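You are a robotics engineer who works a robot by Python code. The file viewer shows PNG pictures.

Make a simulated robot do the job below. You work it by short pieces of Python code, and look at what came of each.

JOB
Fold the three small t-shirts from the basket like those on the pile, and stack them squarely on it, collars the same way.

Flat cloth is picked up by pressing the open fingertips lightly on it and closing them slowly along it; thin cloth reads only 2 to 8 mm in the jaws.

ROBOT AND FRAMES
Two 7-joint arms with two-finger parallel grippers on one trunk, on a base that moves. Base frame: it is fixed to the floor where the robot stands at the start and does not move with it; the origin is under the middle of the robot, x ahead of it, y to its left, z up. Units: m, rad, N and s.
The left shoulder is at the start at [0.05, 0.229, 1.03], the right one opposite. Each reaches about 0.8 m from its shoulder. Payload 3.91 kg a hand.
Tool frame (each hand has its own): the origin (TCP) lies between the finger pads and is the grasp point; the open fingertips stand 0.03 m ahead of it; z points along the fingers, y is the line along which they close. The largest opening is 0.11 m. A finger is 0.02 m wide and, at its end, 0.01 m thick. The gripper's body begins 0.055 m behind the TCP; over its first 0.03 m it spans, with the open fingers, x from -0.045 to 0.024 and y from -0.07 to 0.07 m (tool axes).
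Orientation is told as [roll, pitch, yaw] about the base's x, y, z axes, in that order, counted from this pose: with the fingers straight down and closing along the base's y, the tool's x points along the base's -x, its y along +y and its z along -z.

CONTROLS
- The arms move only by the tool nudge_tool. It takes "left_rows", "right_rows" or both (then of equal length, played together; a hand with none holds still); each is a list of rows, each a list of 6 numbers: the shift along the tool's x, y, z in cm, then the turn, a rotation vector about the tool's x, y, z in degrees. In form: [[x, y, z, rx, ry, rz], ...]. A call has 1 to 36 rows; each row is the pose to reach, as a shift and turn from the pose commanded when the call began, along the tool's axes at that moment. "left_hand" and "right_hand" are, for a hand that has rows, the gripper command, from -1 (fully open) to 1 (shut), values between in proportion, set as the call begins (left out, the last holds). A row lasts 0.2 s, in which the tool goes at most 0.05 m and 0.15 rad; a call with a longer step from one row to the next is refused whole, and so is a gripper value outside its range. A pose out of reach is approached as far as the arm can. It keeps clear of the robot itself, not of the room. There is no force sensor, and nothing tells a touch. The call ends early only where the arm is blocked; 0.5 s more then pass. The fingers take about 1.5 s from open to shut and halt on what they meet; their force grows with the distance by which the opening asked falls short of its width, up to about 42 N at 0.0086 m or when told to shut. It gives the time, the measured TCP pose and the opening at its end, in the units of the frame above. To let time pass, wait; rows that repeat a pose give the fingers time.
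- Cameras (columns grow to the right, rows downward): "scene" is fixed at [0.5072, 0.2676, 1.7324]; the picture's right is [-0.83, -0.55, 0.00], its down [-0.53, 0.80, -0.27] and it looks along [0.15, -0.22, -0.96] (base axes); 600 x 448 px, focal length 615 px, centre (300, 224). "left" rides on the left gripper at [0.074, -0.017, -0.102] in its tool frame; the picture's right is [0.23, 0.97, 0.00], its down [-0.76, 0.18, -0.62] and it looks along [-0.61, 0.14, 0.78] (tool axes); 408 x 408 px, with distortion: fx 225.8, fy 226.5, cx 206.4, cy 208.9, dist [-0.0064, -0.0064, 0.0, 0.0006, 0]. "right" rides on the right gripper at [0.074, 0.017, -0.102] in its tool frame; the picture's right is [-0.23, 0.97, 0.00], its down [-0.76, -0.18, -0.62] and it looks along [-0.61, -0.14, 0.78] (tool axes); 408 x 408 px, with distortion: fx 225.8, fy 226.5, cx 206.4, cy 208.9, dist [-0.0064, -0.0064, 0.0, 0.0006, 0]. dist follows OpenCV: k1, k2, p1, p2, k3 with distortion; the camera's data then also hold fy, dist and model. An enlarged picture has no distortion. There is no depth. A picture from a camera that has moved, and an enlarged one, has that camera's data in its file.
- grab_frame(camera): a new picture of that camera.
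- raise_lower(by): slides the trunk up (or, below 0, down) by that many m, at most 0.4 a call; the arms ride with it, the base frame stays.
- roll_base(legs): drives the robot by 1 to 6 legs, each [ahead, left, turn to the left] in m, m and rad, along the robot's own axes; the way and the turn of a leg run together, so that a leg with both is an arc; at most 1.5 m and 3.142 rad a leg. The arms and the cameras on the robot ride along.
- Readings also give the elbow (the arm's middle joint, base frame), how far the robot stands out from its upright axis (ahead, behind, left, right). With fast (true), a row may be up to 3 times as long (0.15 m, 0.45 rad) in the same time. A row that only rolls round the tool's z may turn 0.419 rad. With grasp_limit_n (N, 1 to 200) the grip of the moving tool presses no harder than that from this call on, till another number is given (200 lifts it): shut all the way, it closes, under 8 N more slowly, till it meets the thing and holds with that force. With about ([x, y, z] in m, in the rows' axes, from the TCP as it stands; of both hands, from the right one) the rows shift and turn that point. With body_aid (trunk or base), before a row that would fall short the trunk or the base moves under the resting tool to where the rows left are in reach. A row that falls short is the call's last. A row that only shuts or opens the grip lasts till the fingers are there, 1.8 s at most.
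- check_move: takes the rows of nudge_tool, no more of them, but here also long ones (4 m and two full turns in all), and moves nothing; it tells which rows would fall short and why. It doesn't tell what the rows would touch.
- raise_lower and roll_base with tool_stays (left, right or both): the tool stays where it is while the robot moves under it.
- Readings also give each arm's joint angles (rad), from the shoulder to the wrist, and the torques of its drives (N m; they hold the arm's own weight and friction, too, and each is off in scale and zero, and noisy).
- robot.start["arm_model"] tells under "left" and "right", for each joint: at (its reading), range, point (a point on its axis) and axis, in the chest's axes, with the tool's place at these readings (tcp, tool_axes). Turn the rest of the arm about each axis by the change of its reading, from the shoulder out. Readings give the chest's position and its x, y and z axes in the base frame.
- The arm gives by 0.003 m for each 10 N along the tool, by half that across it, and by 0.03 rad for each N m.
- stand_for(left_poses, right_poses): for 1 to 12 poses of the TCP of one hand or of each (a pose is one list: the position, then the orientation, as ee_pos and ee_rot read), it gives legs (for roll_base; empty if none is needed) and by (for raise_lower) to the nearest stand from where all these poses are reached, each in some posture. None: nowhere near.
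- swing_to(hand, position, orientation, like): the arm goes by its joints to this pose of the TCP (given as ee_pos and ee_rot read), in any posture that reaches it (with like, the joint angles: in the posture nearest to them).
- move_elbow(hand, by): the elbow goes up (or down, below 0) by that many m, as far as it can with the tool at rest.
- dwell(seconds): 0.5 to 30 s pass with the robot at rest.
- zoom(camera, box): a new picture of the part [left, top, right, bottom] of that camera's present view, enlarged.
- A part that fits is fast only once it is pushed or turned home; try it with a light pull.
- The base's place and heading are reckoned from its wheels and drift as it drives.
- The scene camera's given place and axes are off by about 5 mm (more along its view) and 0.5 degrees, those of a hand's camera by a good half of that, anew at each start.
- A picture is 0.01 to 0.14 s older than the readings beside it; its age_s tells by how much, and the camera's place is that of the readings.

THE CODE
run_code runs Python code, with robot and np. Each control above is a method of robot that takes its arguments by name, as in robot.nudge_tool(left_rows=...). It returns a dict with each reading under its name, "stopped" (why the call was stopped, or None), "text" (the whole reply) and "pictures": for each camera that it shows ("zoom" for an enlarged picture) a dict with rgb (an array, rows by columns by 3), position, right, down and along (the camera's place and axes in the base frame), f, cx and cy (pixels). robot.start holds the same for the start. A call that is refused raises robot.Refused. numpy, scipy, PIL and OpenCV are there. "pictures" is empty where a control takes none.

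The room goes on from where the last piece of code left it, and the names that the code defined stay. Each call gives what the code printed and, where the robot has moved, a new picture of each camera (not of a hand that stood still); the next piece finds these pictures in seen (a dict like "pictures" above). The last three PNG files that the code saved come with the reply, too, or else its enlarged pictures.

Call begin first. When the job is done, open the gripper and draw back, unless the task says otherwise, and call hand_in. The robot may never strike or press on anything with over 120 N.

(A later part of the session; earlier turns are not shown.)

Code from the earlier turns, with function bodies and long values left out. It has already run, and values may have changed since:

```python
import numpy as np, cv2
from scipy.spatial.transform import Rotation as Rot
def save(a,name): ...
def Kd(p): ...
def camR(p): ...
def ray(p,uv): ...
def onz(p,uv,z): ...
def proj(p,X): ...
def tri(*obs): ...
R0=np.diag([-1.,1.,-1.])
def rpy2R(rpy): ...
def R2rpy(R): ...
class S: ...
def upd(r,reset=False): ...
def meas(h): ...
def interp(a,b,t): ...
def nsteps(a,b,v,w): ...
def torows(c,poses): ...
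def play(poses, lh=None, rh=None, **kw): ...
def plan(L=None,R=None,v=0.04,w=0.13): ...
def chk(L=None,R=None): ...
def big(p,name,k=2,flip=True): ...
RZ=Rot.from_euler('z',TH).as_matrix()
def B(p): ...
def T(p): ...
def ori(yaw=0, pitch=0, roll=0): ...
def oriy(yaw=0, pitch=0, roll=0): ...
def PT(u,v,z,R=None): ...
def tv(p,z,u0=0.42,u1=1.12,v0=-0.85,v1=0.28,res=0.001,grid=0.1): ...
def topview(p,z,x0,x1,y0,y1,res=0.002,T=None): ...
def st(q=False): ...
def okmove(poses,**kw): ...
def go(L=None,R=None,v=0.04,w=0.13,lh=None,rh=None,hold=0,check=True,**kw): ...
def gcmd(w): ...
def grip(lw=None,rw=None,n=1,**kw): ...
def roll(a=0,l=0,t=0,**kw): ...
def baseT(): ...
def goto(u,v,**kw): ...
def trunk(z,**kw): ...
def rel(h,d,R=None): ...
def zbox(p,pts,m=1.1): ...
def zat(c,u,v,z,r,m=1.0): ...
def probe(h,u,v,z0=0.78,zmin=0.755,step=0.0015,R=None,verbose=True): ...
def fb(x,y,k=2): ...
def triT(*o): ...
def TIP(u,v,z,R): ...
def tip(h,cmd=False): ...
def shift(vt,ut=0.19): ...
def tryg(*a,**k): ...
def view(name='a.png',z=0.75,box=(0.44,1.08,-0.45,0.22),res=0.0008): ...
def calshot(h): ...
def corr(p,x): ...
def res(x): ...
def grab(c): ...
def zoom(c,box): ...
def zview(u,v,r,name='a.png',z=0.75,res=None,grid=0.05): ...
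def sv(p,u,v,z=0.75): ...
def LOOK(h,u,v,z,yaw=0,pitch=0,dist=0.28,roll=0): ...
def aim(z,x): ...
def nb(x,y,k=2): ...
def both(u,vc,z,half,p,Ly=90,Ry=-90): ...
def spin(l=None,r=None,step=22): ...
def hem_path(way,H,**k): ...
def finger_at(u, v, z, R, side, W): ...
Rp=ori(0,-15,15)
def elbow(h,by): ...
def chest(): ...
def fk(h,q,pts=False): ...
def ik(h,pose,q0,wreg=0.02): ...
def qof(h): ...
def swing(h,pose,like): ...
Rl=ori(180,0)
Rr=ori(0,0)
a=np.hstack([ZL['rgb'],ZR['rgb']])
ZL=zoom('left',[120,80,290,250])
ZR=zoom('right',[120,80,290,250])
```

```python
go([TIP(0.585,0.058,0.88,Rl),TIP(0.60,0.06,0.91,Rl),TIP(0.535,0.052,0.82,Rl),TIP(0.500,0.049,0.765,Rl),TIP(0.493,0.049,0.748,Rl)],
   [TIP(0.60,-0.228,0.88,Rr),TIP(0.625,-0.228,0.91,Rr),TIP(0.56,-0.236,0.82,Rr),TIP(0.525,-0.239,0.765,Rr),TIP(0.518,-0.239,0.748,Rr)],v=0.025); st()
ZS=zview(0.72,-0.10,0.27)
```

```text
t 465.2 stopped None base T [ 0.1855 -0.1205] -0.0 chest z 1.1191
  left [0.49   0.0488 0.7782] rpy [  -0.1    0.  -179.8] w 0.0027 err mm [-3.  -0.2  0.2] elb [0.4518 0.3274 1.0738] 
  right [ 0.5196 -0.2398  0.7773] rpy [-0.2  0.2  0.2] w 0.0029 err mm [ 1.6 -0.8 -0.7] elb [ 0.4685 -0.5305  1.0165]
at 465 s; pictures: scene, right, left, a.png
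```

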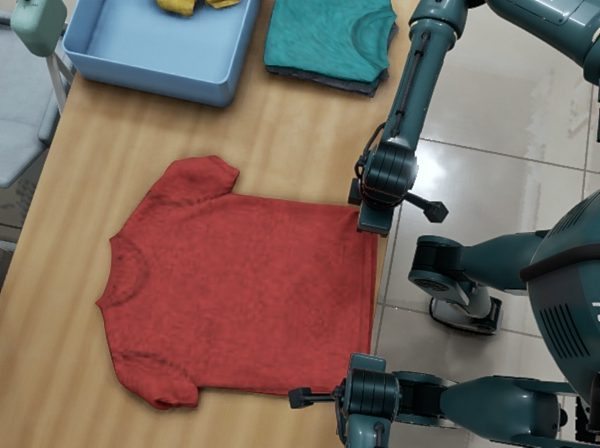

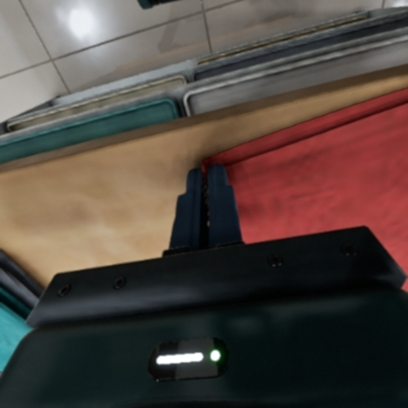

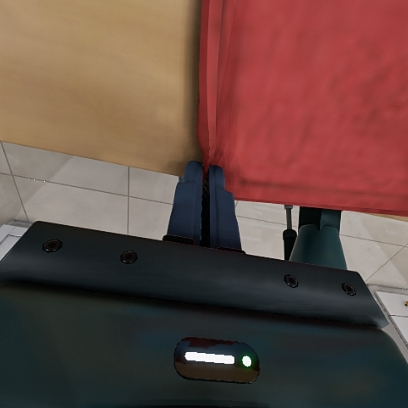

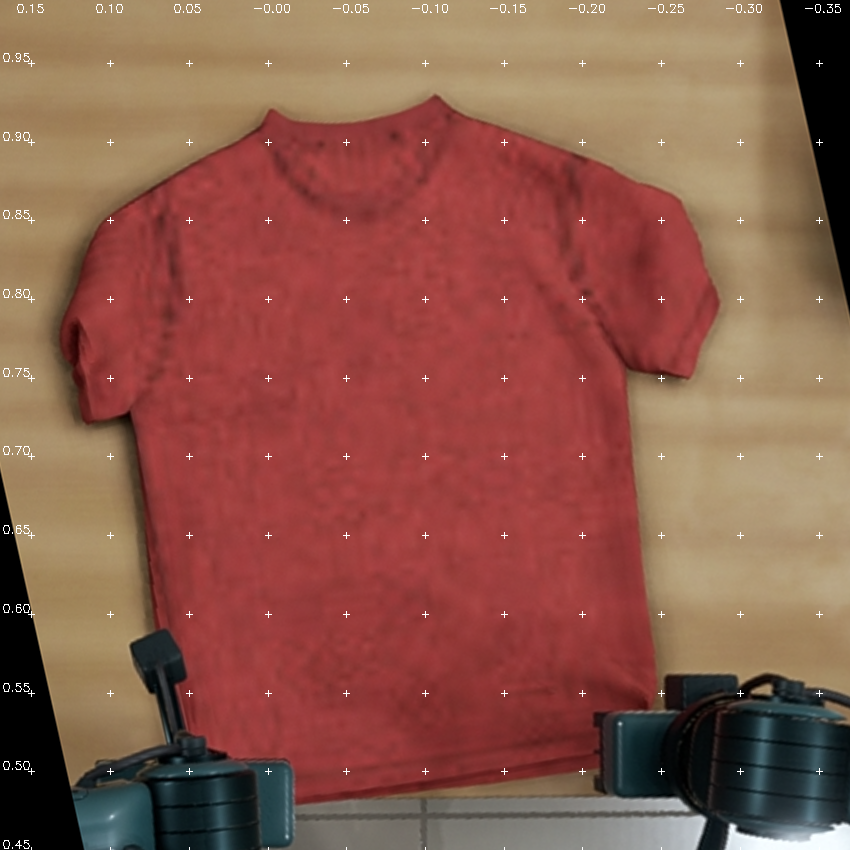

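```python
grip(0.02,0.02,n=2,grasp_limit_n=200)
go([TIP(0.493,0.06,0.755,Rl),TIP(0.495,0.07,0.82,Rl)],[TIP(0.518,-0.25,0.755,Rr),TIP(0.52,-0.26,0.82,Rr)],v=0.02)
go(PT(0.60,0.26,0.93,ori(180,-10)),PT(0.55,-0.42,0.93,ori(0,0)))
class SH: O=np.array([0.49,-0.095]); a=np.radians(5.3)
def sh(s,t,z=0.75):
    c,n=np.cos(SH.a),np.sin(SH.a); return np.array([SH.O[0]+c*s-n*t,SH.O[1]+n*s+c*t,z])
def unsh(u,v):
    c,n=np.cos(SH.a),np.sin(SH.a); d=np.array([u,v])-SH.O; return np.array([c*d[0]+n*d[1],-n*d[0]+c*d[1]])
def sori(yaw=0,pitch=0,roll=0):
    # shirt frame: spin, then pitch about t, then roll about s (positive: fingers point left)
    return RZ@Rot.from_euler('z',SH.a).as_matrix()@Rot.from_euler('zyx',[yaw,pitch,roll],degrees=True).as_matrix()@R0
def sview(name='a.png',z=0.75,s0=-0.04,s1=0.48,t1=0.26,res=0.00065,p=None,lines=(0.085,)):
    if p is None:
        g=grab('scene'); p=zoom('scene',zbox(g,[sh(s,t,z) for s in (s0,s1) for t in (-t1,t1)],0.92))
    def Tf(W):
        c,n=np.cos(SH.a),np.sin(SH.a)
        return B(np.stack([SH.O[0]+c*W[:,0]-n*W[:,1],SH.O[1]+n*W[:,0]+c*W[:,1],W[:,2]],1))
    im=topview(p,z,s0,s1,-t1,t1,res,T=Tf).copy()
    for s in np.arange(np.ceil(s0/0.05)*0.05,s1,0.05):
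        r=int(round((s1-s)/res)); cv2.putText(im,'%.2f'%s,(2,r-2),0,0.4,(255,255,255),1)
        for t in np.arange(np.ceil(-t1/0.05)*0.05,t1,0.05): cv2.drawMarker(im,(int(round((t1-t)/res)),r),(255,255,255),cv2.MARKER_CROSS,7,1)
        for t in lines:
            for g in (-1,1): cv2.drawMarker(im,(int(round((t1-g*t)/res)),r),(0,255,255),cv2.MARKER_DIAMOND,6,1)
    for t in np.arange(np.ceil(-t1/0.05)*0.05,t1,0.05): cv2.putText(im,'%.2f'%t,(int((t1-t)/res)-15,12),0,0.4,(255,255,255),1)
    save(im,name); return p
ZS=sview()
```

```text
at 469 s; pictures: scene, right, left, a.png
```

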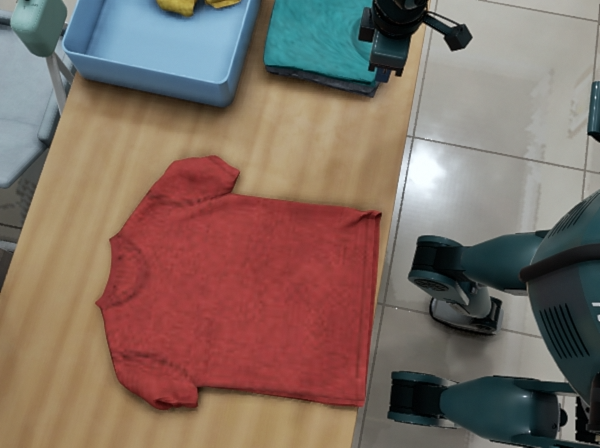

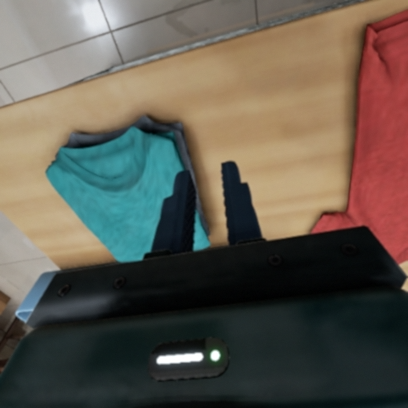

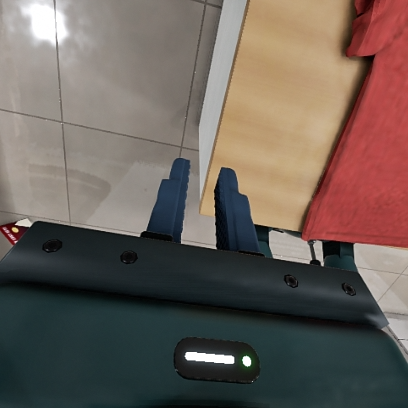

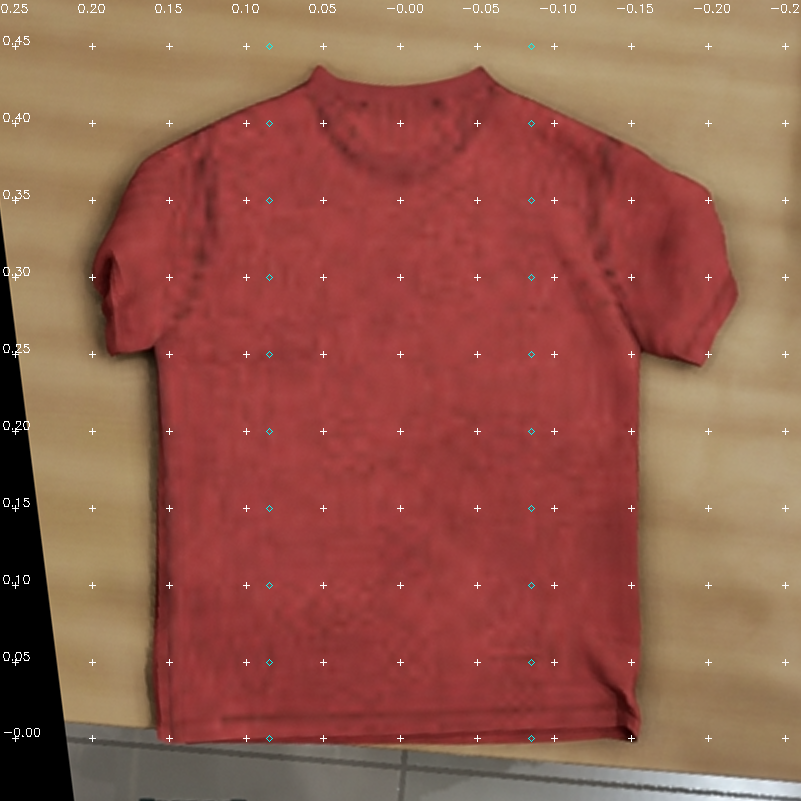

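```python
trunk(1.07)
def ST(s,t,z,R): return TIP(*sh(s,t,z),R)
RF=sori(180,-30,0); RN=sori(0,0,0)
def foldpath(side,s,t0,t1,z1,yaw,pitch,roll1,hmax,n=8,z0=0.748):
    out=[]; c=(t0+t1)/2; r=(t0-t1)/2
    for k in range(1,n+1):
        a=np.pi*k/n
        out.append(ST(s,side*(c+r*np.cos(a)),z0+(z1-z0)*k/n+hmax*np.sin(a),sori(yaw,pitch,side*roll1*k/n)))
    return out
go(ST(0.345,0.17,0.80,RF),[ST(0.03,-0.1,0.85,RN),ST(0.03,0.147,0.80,RN)],lh=gcmd(0.036),rh=gcmd(0.03),hold=1); st(True)
chk(foldpath(1,0.345,0.163,0.012,0.765,180,-30,28,0.06),foldpath(1,0.03,0.14,0.034,0.76,0,0,38,0.04))
go(ST(0.345,0.17,0.747,RF),ST(0.03,0.147,0.743,RN),v=0.012); st()
def hands(name='a.png',box=[120,80,290,250]):
    ZL=zoom('left',box); ZR=zoom('right',box); im=np.hstack([ZL['rgb'],ZR['rgb']]); save(im,name); return ZL,ZR
hands()
```

```text
t 473.8 stopped None base T [ 0.1854 -0.1206] -0.0 chest z 1.0717
  left [0.8032 0.1043 0.8255] rpy [  -0.2   30.  -174.6] w 0.0357 err mm [ 0.3 -0.4 -0.5] elb [0.4916 0.2902 1.063 ] [1.55, 0.677, -1.801, 1.482, 1.105, -1.033, -2.061]
  right [0.505  0.0519 0.829 ] rpy [-0.2  0.1  5.1] w 0.0298 err mm [-1.3 -2.3 -1. ] elb [ 0.5285 -0.2457  1.0118] [1.37, -0.265, -1.569, 1.447, 1.374, -1.604, 1.625]
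every row is in reach
t 475.2 stopped None base T [ 0.1855 -0.1205] -0.0 chest z 1.071
  left [0.8017 0.1048 0.7734] rpy [   0.    30.1 -174.5] w 0.0357 err mm [-1.2  0.1  0.4] elb [0.4943 0.2846 1.0363] 
  right [0.5078 0.0548 0.7722] rpy [-0.1  0.1  5.2] w 0.0298 err mm [ 1.5  0.7 -0.8] elb [ 0.5226 -0.2454  0.9898]
at 475 s; pictures: scene, right, left, a.png
```

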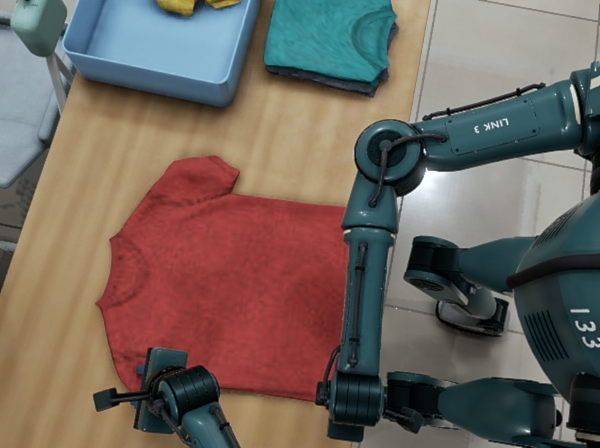

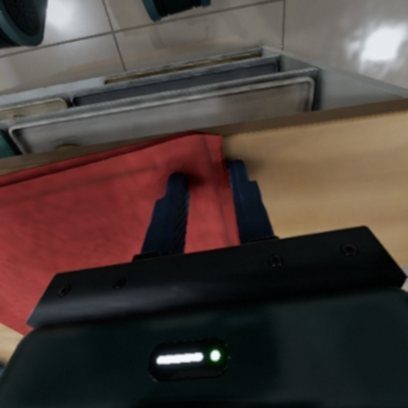

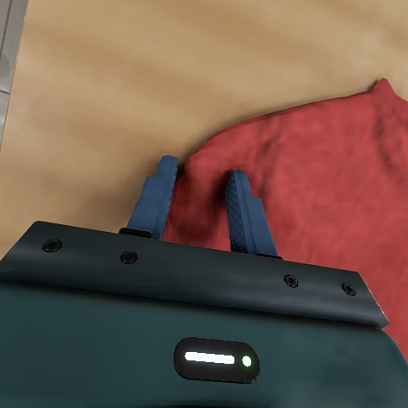

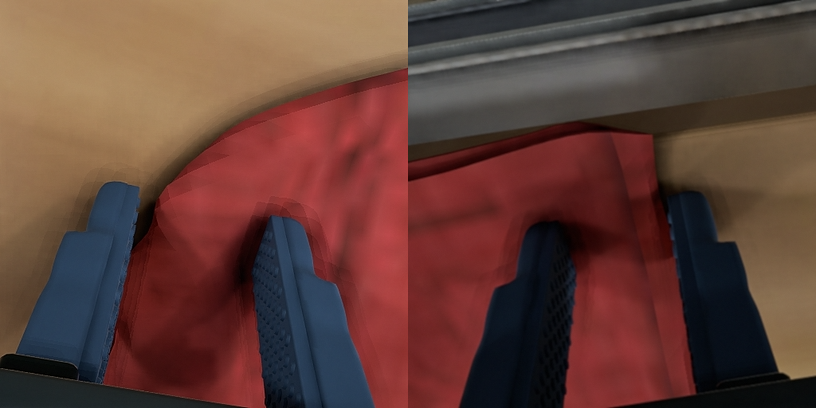

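```python
go(ST(0.345,0.164,0.747,RF),ST(0.03,0.141,0.743,RN),v=0.001,lh=1,rh=1,grasp_limit_n=15)
grip(0,0,n=2); st()
FL=foldpath(1,0.345,0.164,0.012,0.767,180,-30,28,0.055); FR=foldpath(1,0.03,0.141,0.034,0.76,0,0,38,0.036)
go(FL[:4],FR[:4],v=0.03); st()
hands(box=[60,20,350,310])
```

```text
t 479.5 stopped None base T [ 0.1855 -0.1205] -0.0 chest z 1.0709
  left [0.8033 0.0988 0.7731] rpy [   0.1   30.1 -174.6] w 0.0042 err mm [-0.1 -0.   0.1] elb [0.4961 0.2811 1.0329] 
  right [0.5079 0.0477 0.7743] rpy [ 0.2 -0.3  5.3] w 0.004 err mm [ 1.1 -0.5  1.3] elb [ 0.5246 -0.2507  0.9884] 
t 481.0 stopped None base T [ 0.1855 -0.1205] -0.0 chest z 1.0722
  left [0.8102 0.0175 0.838 ] rpy [-16.2  28.8 177.2] w 0.0042 err mm [-0.9  0.6  0.3] elb [0.5392 0.1957 1.0726] 
  right [ 0.5129 -0.016   0.818 ] rpy [18.9 -0.1  5.3] w 0.0034 err mm [ 0.2 -1.2 -0.4] elb [ 0.5376 -0.3765  0.9814]
at 481 s; pictures: scene, right, left, a.png
```

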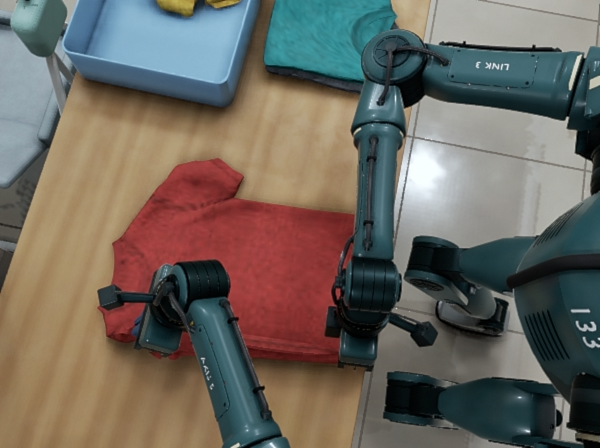

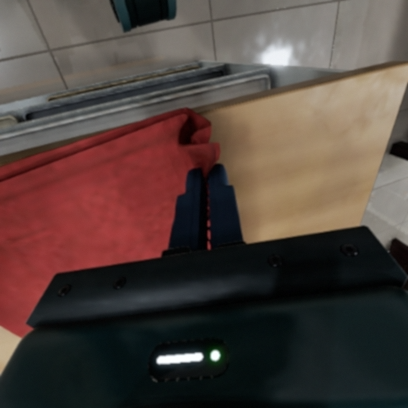

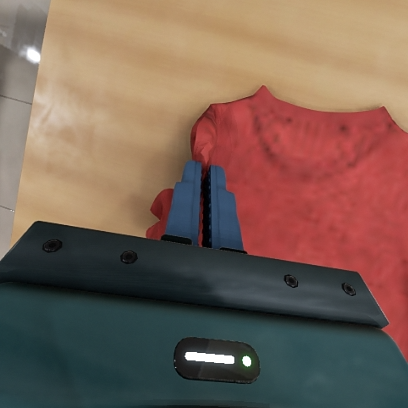

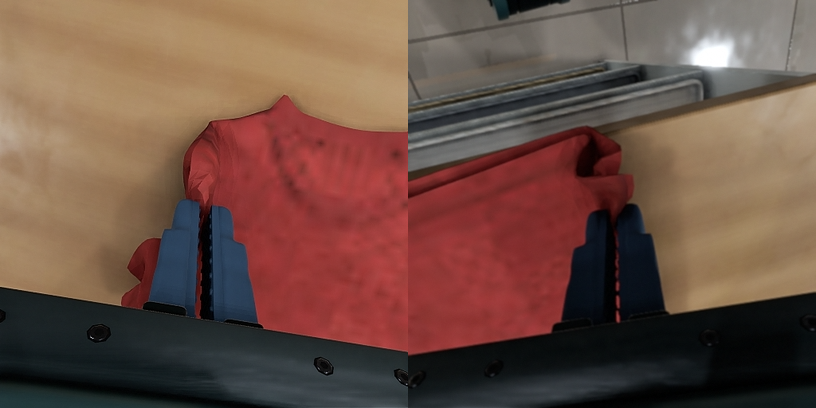

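```python
ZS=sview()
```

```text
at 481 s; pictures: a.png
```

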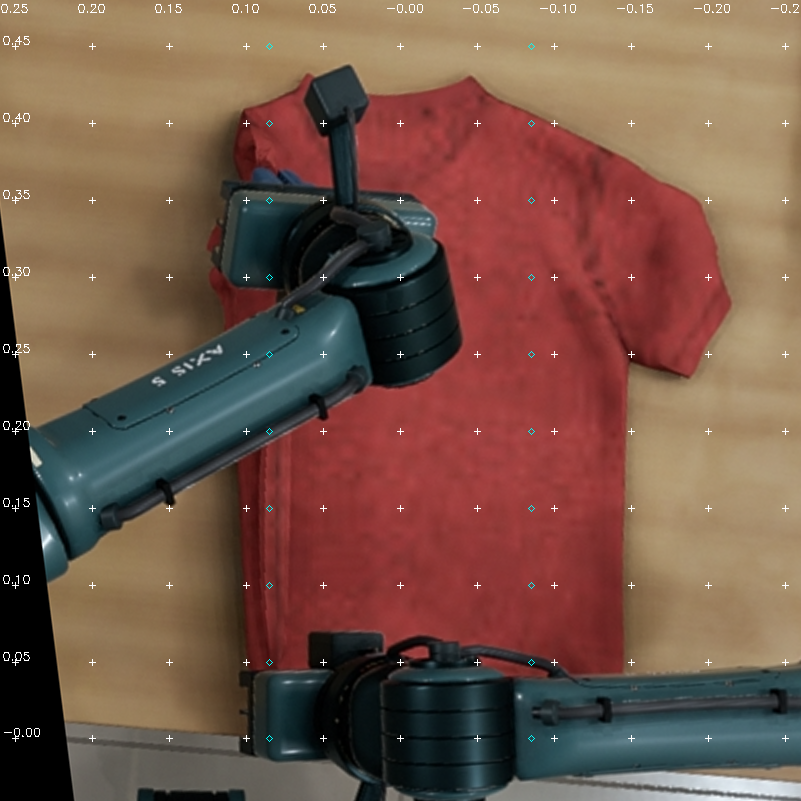

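```python
SH.O=sh(-0.006,0.010)[:2]; SH.a-=np.radians(0.3)
FL=foldpath(1,0.347,0.156,0.021,0.767,180,-30,28,0.05); FR=foldpath(1,0.032,0.131,0.044,0.758,0,0,38,0.034)
go(FL[4:],FR[4:],v=0.03); st()
ZS=sview()
hands('b.png',box=[60,20,350,310])
```

```text
t 482.4 stopped None base T [ 0.1855 -0.1205] -0.0 chest z 1.0722
  left [ 0.8138 -0.0475  0.7902] rpy [-32.   26.4 169.7] w 0.0042 err mm [0.7 0.4 0.3] elb [0.5454 0.0848 1.0357] 
  right [ 0.5129 -0.0572  0.7825] rpy [37.9 -0.4  4.9] w 0.0034 err mm [0.1 0.2 0.9] elb [ 0.4906 -0.4757  0.9338]
at 483 s; pictures: scene, right, left, a.png, b.png
```

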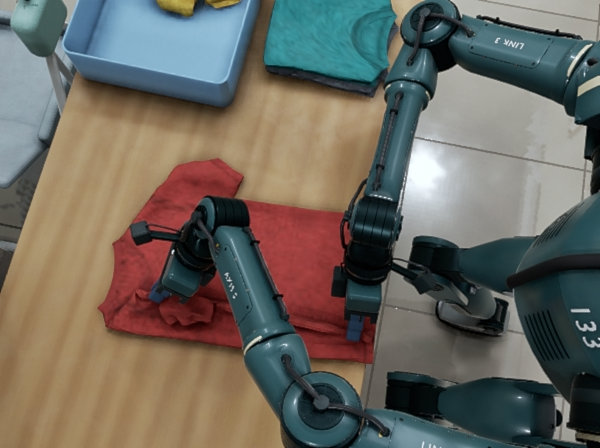

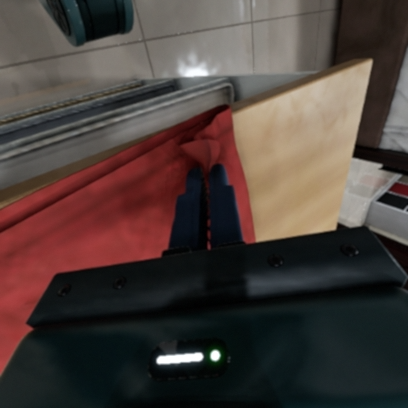

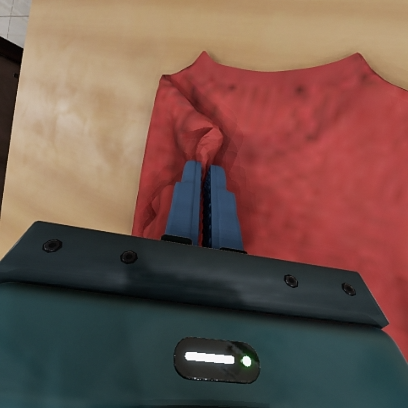

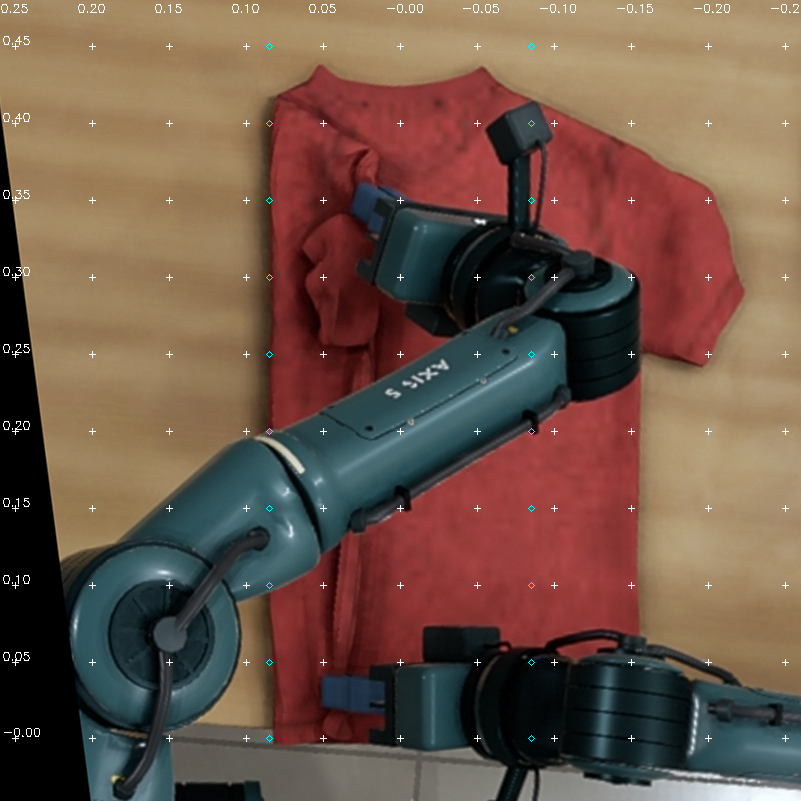

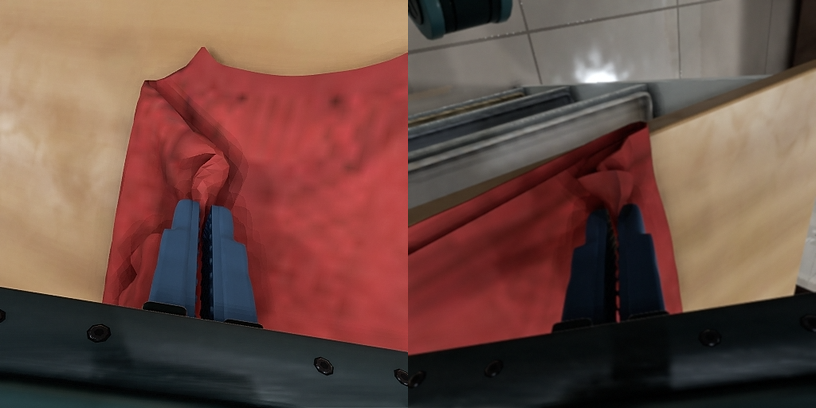

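```python
RFe=FL[-1][1]; RNe=FR[-1][1]
go(ST(0.347,0.021,0.769,RFe),ST(0.032,0.044,0.761,RNe),lh=gcmd(0.016),rh=gcmd(0.016),hold=3,grasp_limit_n=200)
go([ST(0.345,0.005,0.772,RFe),ST(0.34,-0.02,0.785,RFe),ST(0.33,-0.02,0.85,RF)],[ST(0.032,0.025,0.763,RNe),ST(0.032,0.0,0.775,RNe),ST(0.035,-0.03,0.85,RN)],v=0.012)
go(PT(0.62,0.26,0.93,ori(180,-10)),PT(0.55,-0.42,0.93,ori(0,0)))
ZS=sview()
```

```text
at 489 s; pictures: scene, right, left, a.png
```

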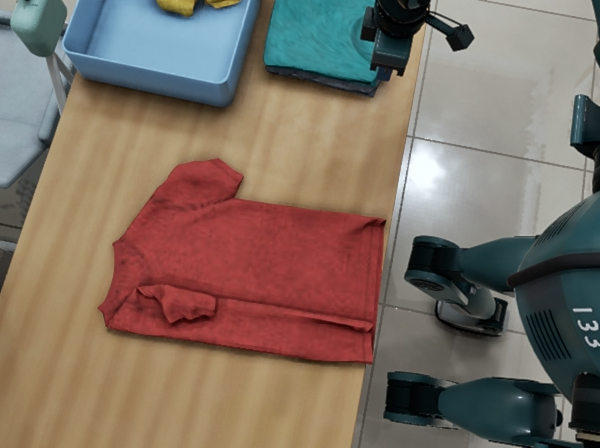

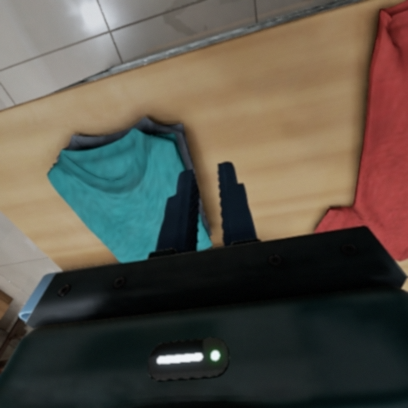

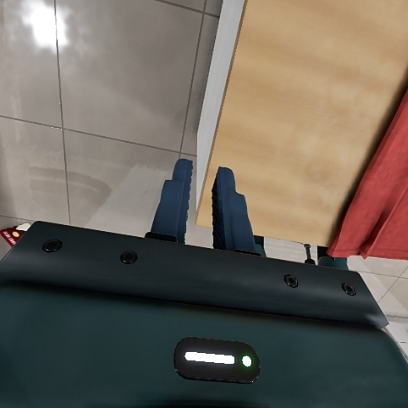

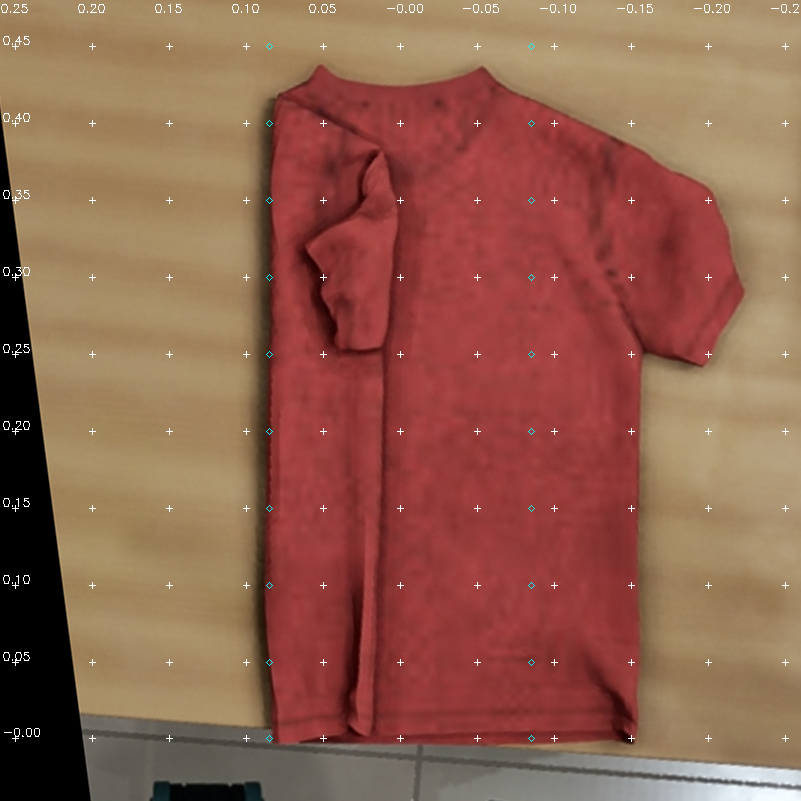

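```python
def ssv(p,s,t,z=0.75): return (p,proj(p,B(sh(s,t,z)))[0])
def triS(*o):
    X,e=triT(*o); return np.r_[unsh(X[0],X[1]),X[2]],e
q=sh(0.30,0.03)
go(LOOK('left',q[0],q[1],0.76,180,35,0.22) if False else TIP(q[0]-0.08,q[1]+0.07,0.82,oriy(160,45)),lh=gcmd(0.06)); st(True)
ZL=zat('left',q[0],q[1],0.76,0.065); big(ZL,'b.png',2,False)
```

```text
t 490.9 stopped None base T [ 0.1855 -0.1205] -0.0 chest z 1.074
  left [0.6812 0.0481 0.8399] rpy [ -0.3  44.9 159.7] w 0.0597 err mm [ 1.8  0.5 -1.3] elb [0.4252 0.3563 1.0311] [1.353, 0.981, -1.674, 2.122, 0.614, -0.93, -2.032]
  right [ 0.5496 -0.422   0.928 ] rpy [ 0.1 -0.3 -0.2] w 0.0153 err mm [-0.4 -2.  -2. ] elb [ 0.3454 -0.6385  1.0734] [1.508, 1.29, -1.342, 2.173, 1.649, -1.716, 0.897]
at 491 s; pictures: scene, left, b.png
```

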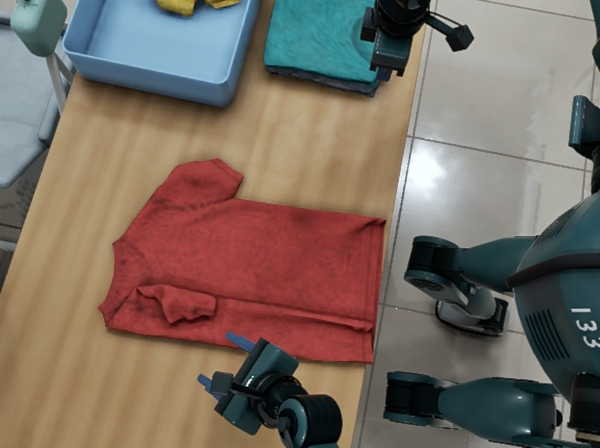

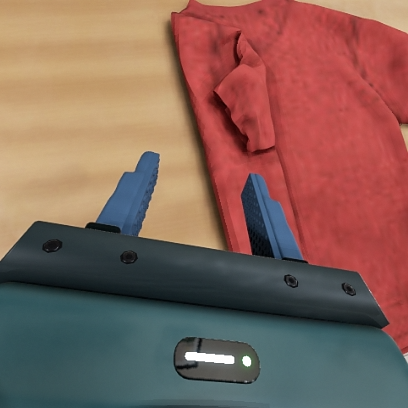

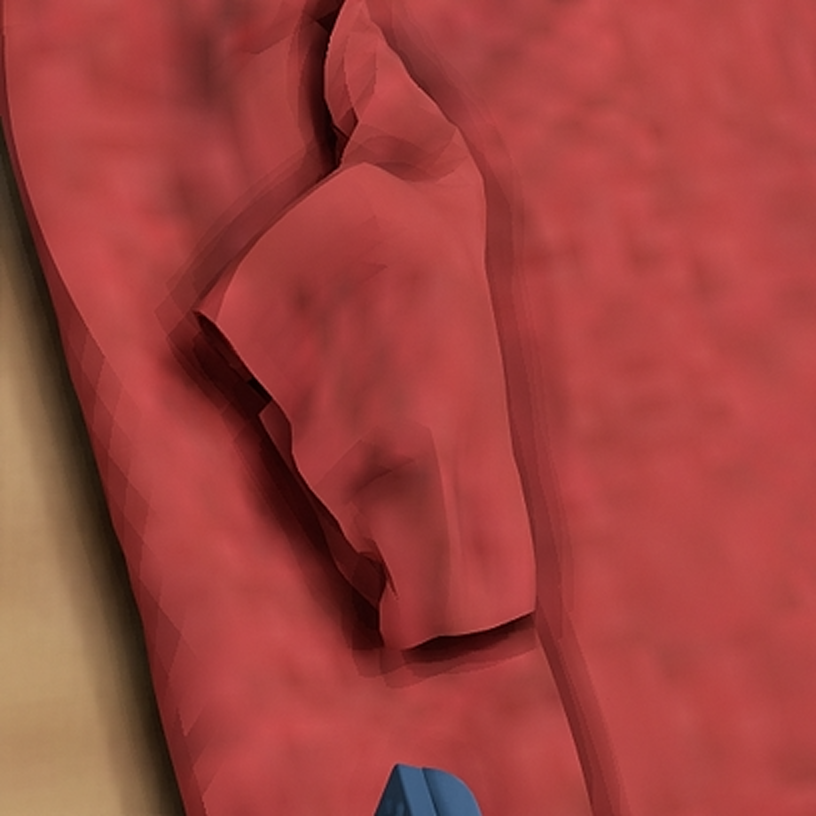

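```python
print(triS(ssv(ZS,0.320,0.062),(ZL,nb(197,313))))
print(triS(ssv(ZS,0.254,0.040),(ZL,nb(390,648))))
print(triS(ssv(ZS,0.253,0.011),(ZL,nb(535,612))))
print('collar tip',triS(ssv(ZS,0.437,0.053),(seen['left'],(191,0))))
```

```text
(array([0.3193, 0.0645, 0.7593]), [0.0022, 0.0022])
(array([0.2574, 0.0394, 0.7395]), [0.0018, 0.0018])
(array([0.2561, 0.0108, 0.7445]), [0.0023, 0.0023])
collar tip (array([0.4413, 0.0532, 0.7389]), [0.0013, 0.0013])
at 491 s; pictures: none, as the robot has not moved
```

```python
go(TIP(0.60,0.05,0.88,ori(180,0)),TIP(0.62,-0.33,0.90,ori(0,0)))
spin(l=-175,r=-180)
RF=sori(180,-30,0); RN=sori(0,0,0)
go([ST(0.03,0.0,0.85,RN),ST(0.028,-0.143,0.80,RN)],ST(0.343,-0.165,0.80,RF),lh=gcmd(0.03),rh=gcmd(0.034),hold=1); st(True)
FL=foldpath(-1,0.028,0.133,0.044,0.758,0,0,38,0.034); FR=foldpath(-1,0.343,0.153,0.024,0.767,180,-30,28,0.05)
chk(FL,FR)
go(ST(0.028,-0.143,0.743,RN),ST(0.343,-0.165,0.747,RF),v=0.012); st()
hands()
```

```text
t 497.9 stopped None base T [ 0.1855 -0.1205] -0.0 chest z 1.0913
  left [ 0.5236 -0.225   0.8292] rpy [0.3 0.1 5.1] w 0.0298 err mm [ 0.1  0.6 -0.8] elb [0.5384 0.0717 1.0295] [1.379, -0.059, -1.625, 1.637, 1.379, -1.546, 1.787]
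  right [ 0.824  -0.2218  0.8246] rpy [   0.    30.1 -175. ] w 0.0337 err mm [-0.2 -0.4 -1.4] elb [ 0.5247 -0.45    1.0148] [1.293, 0.401, -1.454, 1.288, 0.92, -1.152, -2.243]
every row is in reach
t 499.3 stopped None base T [ 0.1855 -0.1205] -0.0 chest z 1.0949
  left [ 0.5242 -0.2252  0.7727] rpy [ 0.2 -0.1  5.1] w 0.0298 err mm [ 0.7  0.4 -0.3] elb [0.538  0.0716 1.007 ] 
  right [ 0.825  -0.2239  0.7739] rpy [   0.    30.2 -175. ] w 0.0337 err mm [ 0.7 -2.5  0.9] elb [ 0.5221 -0.4398  0.9917]
at 499 s; pictures: scene, right, left, a.png
```

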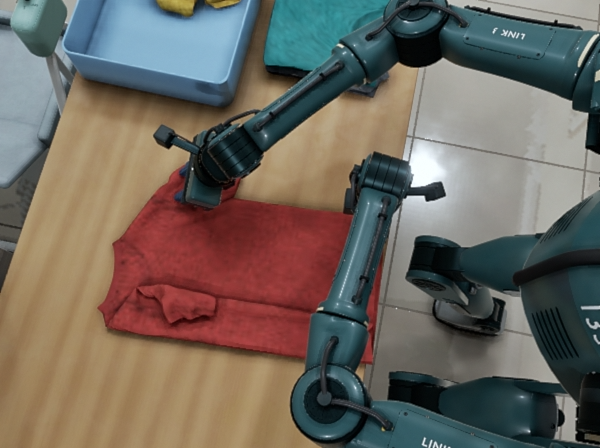

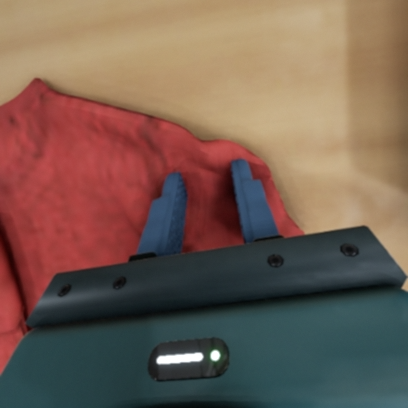

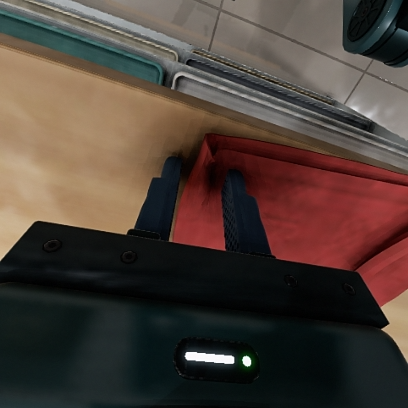

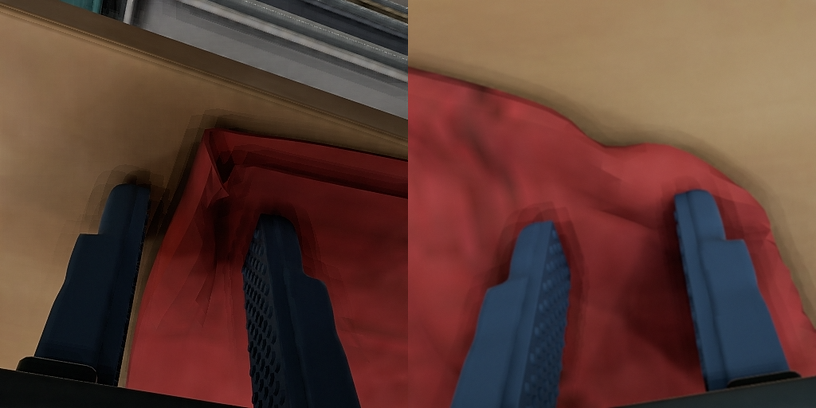

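```python
go(ST(0.028,-0.133,0.743,RN),ST(0.343,-0.153,0.7465,RF),v=0.0015,lh=1,rh=1,grasp_limit_n=15)
grip(0,0,n=2); st()
go(FL[:4],FR[:4],v=0.03); st()
hands('b.png',box=[60,20,350,310]); ZS=sview()
```

```text
t 502.3 stopped None base T [ 0.1855 -0.1205] -0.0 chest z 1.0948
  left [ 0.5218 -0.214   0.772 ] rpy [0.2 0.  5.3] w 0.0026 err mm [-0.8  1.7 -1. ] elb [0.5338 0.0796 1.0054] 
  right [ 0.823  -0.2102  0.7725] rpy [   0.    30.1 -175.3] w 0.0027 err mm [-0.2 -0.8  0. ] elb [ 0.5238 -0.4297  0.9877] 
t 503.6 stopped None base T [ 0.1855 -0.1205] -0.0 chest z 1.0954
  left [ 0.5184 -0.1626  0.8141] rpy [-18.9   0.1   5.3] w 0.0026 err mm [ 0.6 -1.  -1.3] elb [0.5215 0.1989 1.0097] 
  right [ 0.8162 -0.1407  0.8313] rpy [  15.9   29.  -167.5] w 0.0026 err mm [-0.8 -1.8 -1.4] elb [ 0.5449 -0.3538  1.0276]
at 504 s; pictures: scene, right, left, b.png, a.png
```

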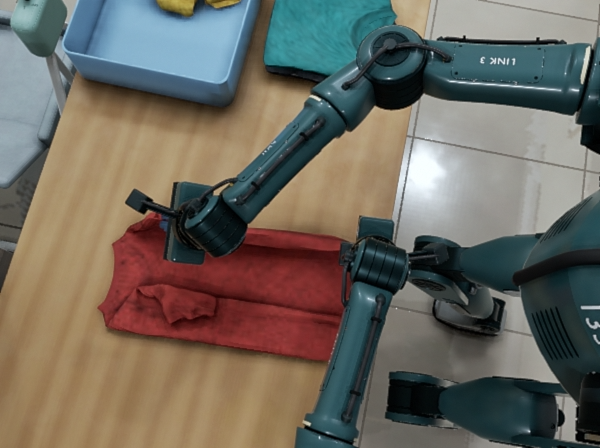

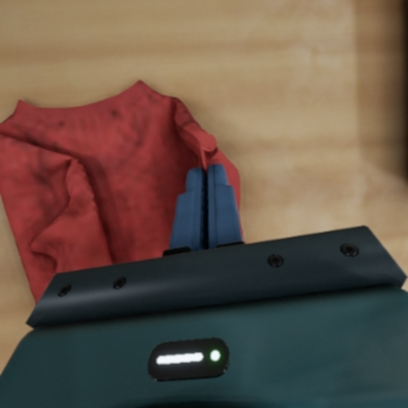

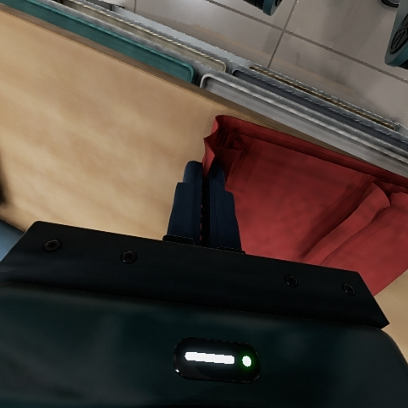

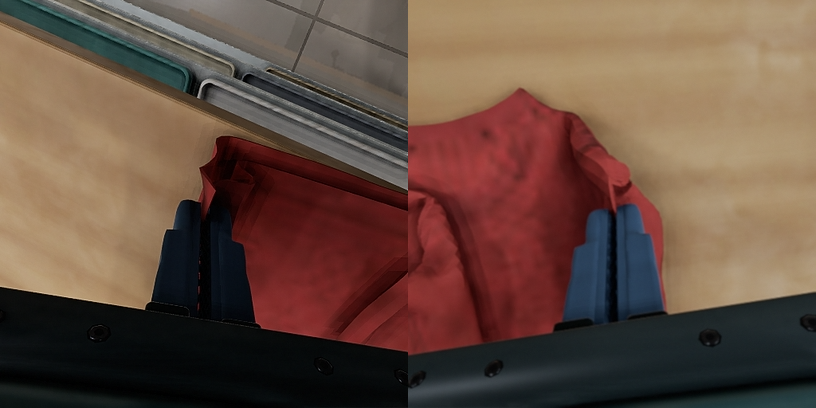

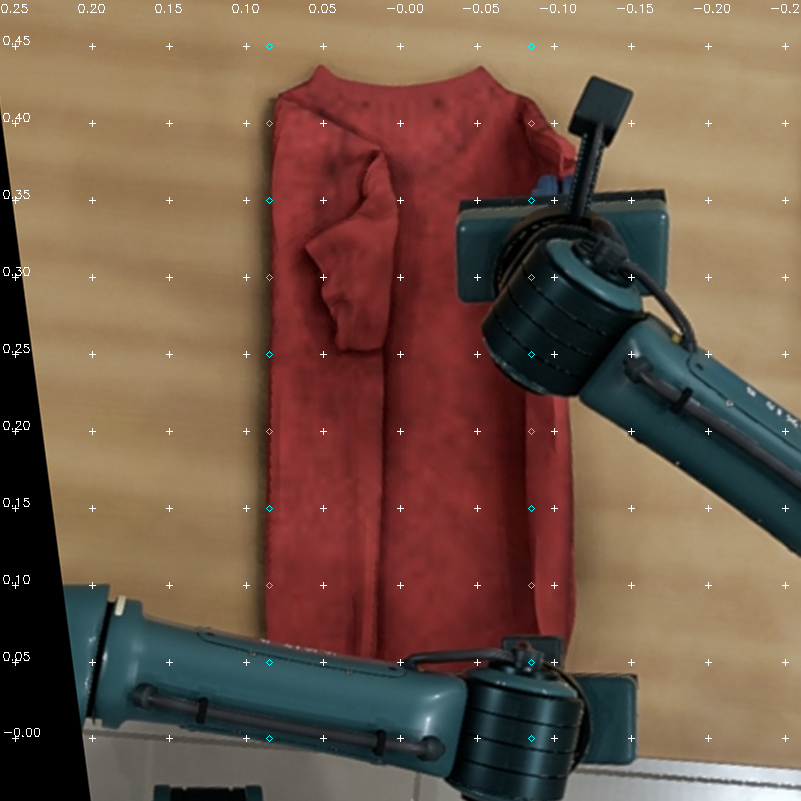

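```python
go(FL[4:],FR[4:],v=0.03); st()
hands('b.png',box=[60,20,350,310]); ZS=sview()
```

```text
t 506.0 stopped None base T [ 0.1855 -0.1205] -0.0 chest z 1.0954
  left [ 0.5123 -0.1087  0.7792] rpy [-38.    0.1   5.2] w 0.0026 err mm [-0.9 -0.1 -2.4] elb [0.4521 0.2986 0.974 ] 
  right [ 0.812  -0.0699  0.7897] rpy [  31.5   26.4 -159.8] w 0.0026 err mm [ 1.1 -1.1 -0.2] elb [ 0.5036 -0.2088  1.011 ]
at 506 s; pictures: scene, right, left, b.png, a.png
```

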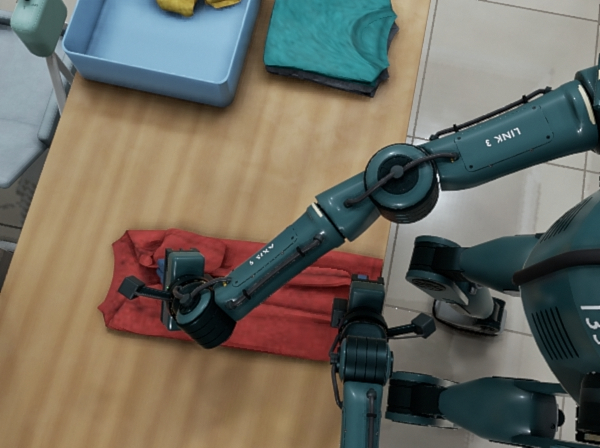

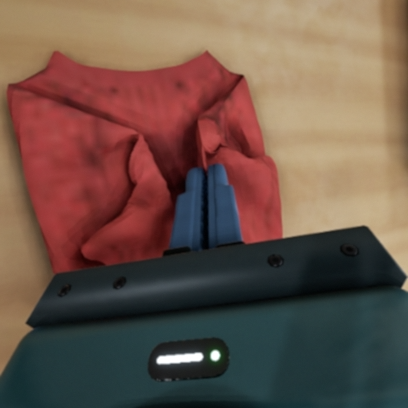

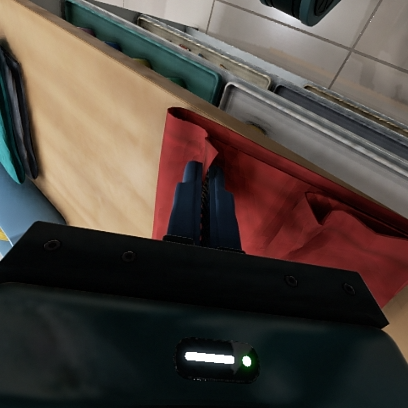

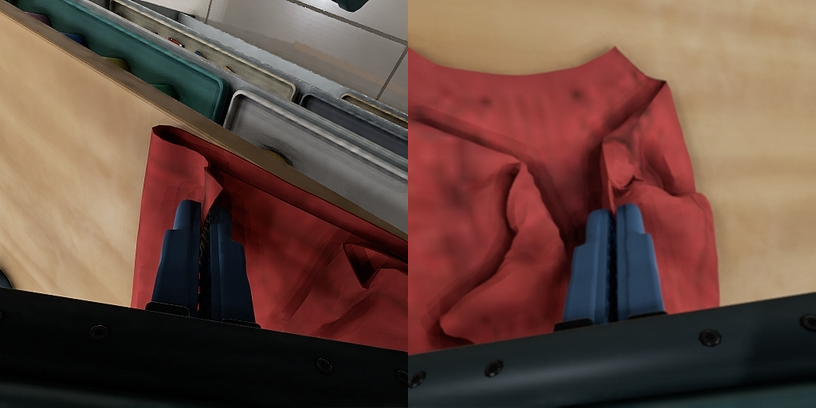

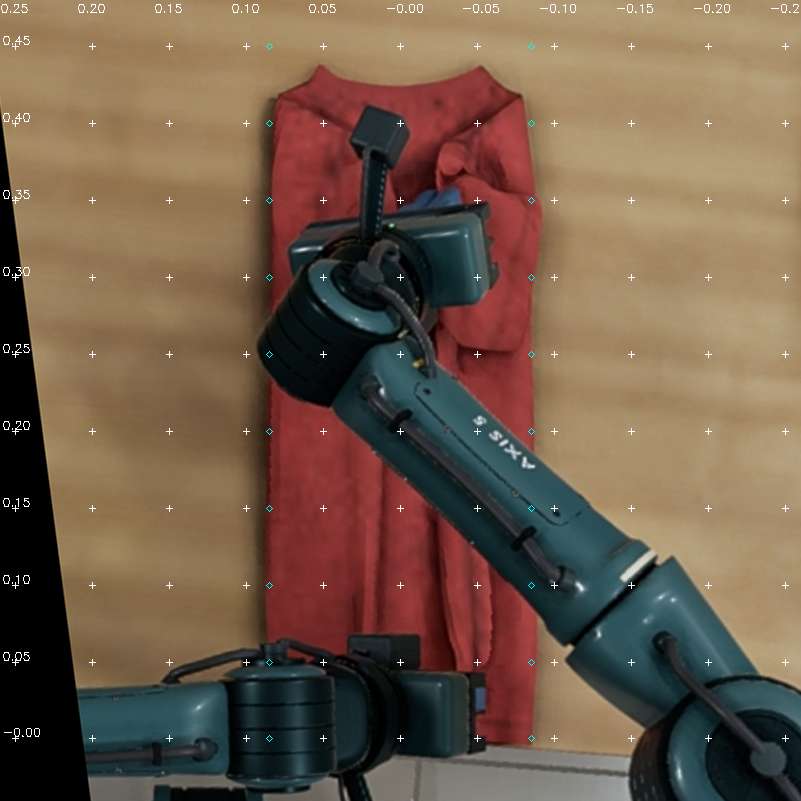

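```python
RFe=FR[-1][1]; RNe=FL[-1][1]
go(ST(0.028,-0.039,0.759,RNe),ST(0.343,-0.014,0.769,RFe),v=0.005)
go(ST(0.028,-0.039,0.762,RNe),ST(0.343,-0.014,0.771,RFe),lh=gcmd(0.014),rh=gcmd(0.014),hold=3,grasp_limit_n=200)
go([ST(0.028,-0.02,0.765,RNe),ST(0.028,0.0,0.78,RNe),ST(0.035,0.03,0.85,RN)],[ST(0.341,0.0,0.777,RFe),ST(0.335,0.015,0.795,RFe),ST(0.33,0.0,0.86,RF)],v=0.012)
go(PT(0.55,0.24,0.93,ori(0,0)),PT(0.60,-0.42,0.93,ori(180,0)))
ZS=sview()
```

```text
Traceback (most recent call last):
  File "code109", line 3, in <module>
    go(ST(0.028,-0.039,0.759,RNe),ST(0.343,-0.014,0.769,RFe),v=0.005)
    ~~^^^^^^^^^^^^^^^^^^^^^^^^^^^^^^^^^^^^^^^^^^^^^^^^^^^^^^^^^^^^^^^
RuntimeError: not moved: right hand would fall short: row 3 (row 3: joint 2 at its end (1 is at the shoulder); short by 0.005 m and 0.0 rad; the last pose is in reach with the trunk moved by -0.05 m; with body_aid the robot looks for a place from which the rows are in reach)
at 506 s; pictures: scene
```

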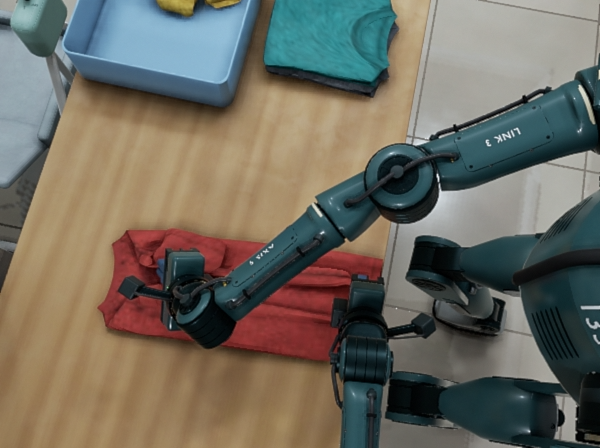

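```python
RFe=sori(180,-32,-15)
go(ST(0.028,-0.039,0.759,RNe),ST(0.343,-0.014,0.769,RFe),v=0.005,w=0.06)
go(ST(0.028,-0.039,0.762,RNe),ST(0.343,-0.014,0.771,RFe),lh=gcmd(0.014),rh=gcmd(0.014),hold=3,grasp_limit_n=200)
go([ST(0.028,-0.02,0.765,RNe),ST(0.028,0.0,0.78,RNe),ST(0.035,0.03,0.85,RN)],[ST(0.341,0.0,0.777,RFe),ST(0.335,0.012,0.795,RFe),ST(0.33,0.0,0.86,RF)],v=0.012)
go(PT(0.55,0.24,0.93,ori(0,0)),PT(0.60,-0.42,0.93,ori(180,0)))
ZS=sview()
```

```text
at 514 s; pictures: scene, right, left, a.png
```

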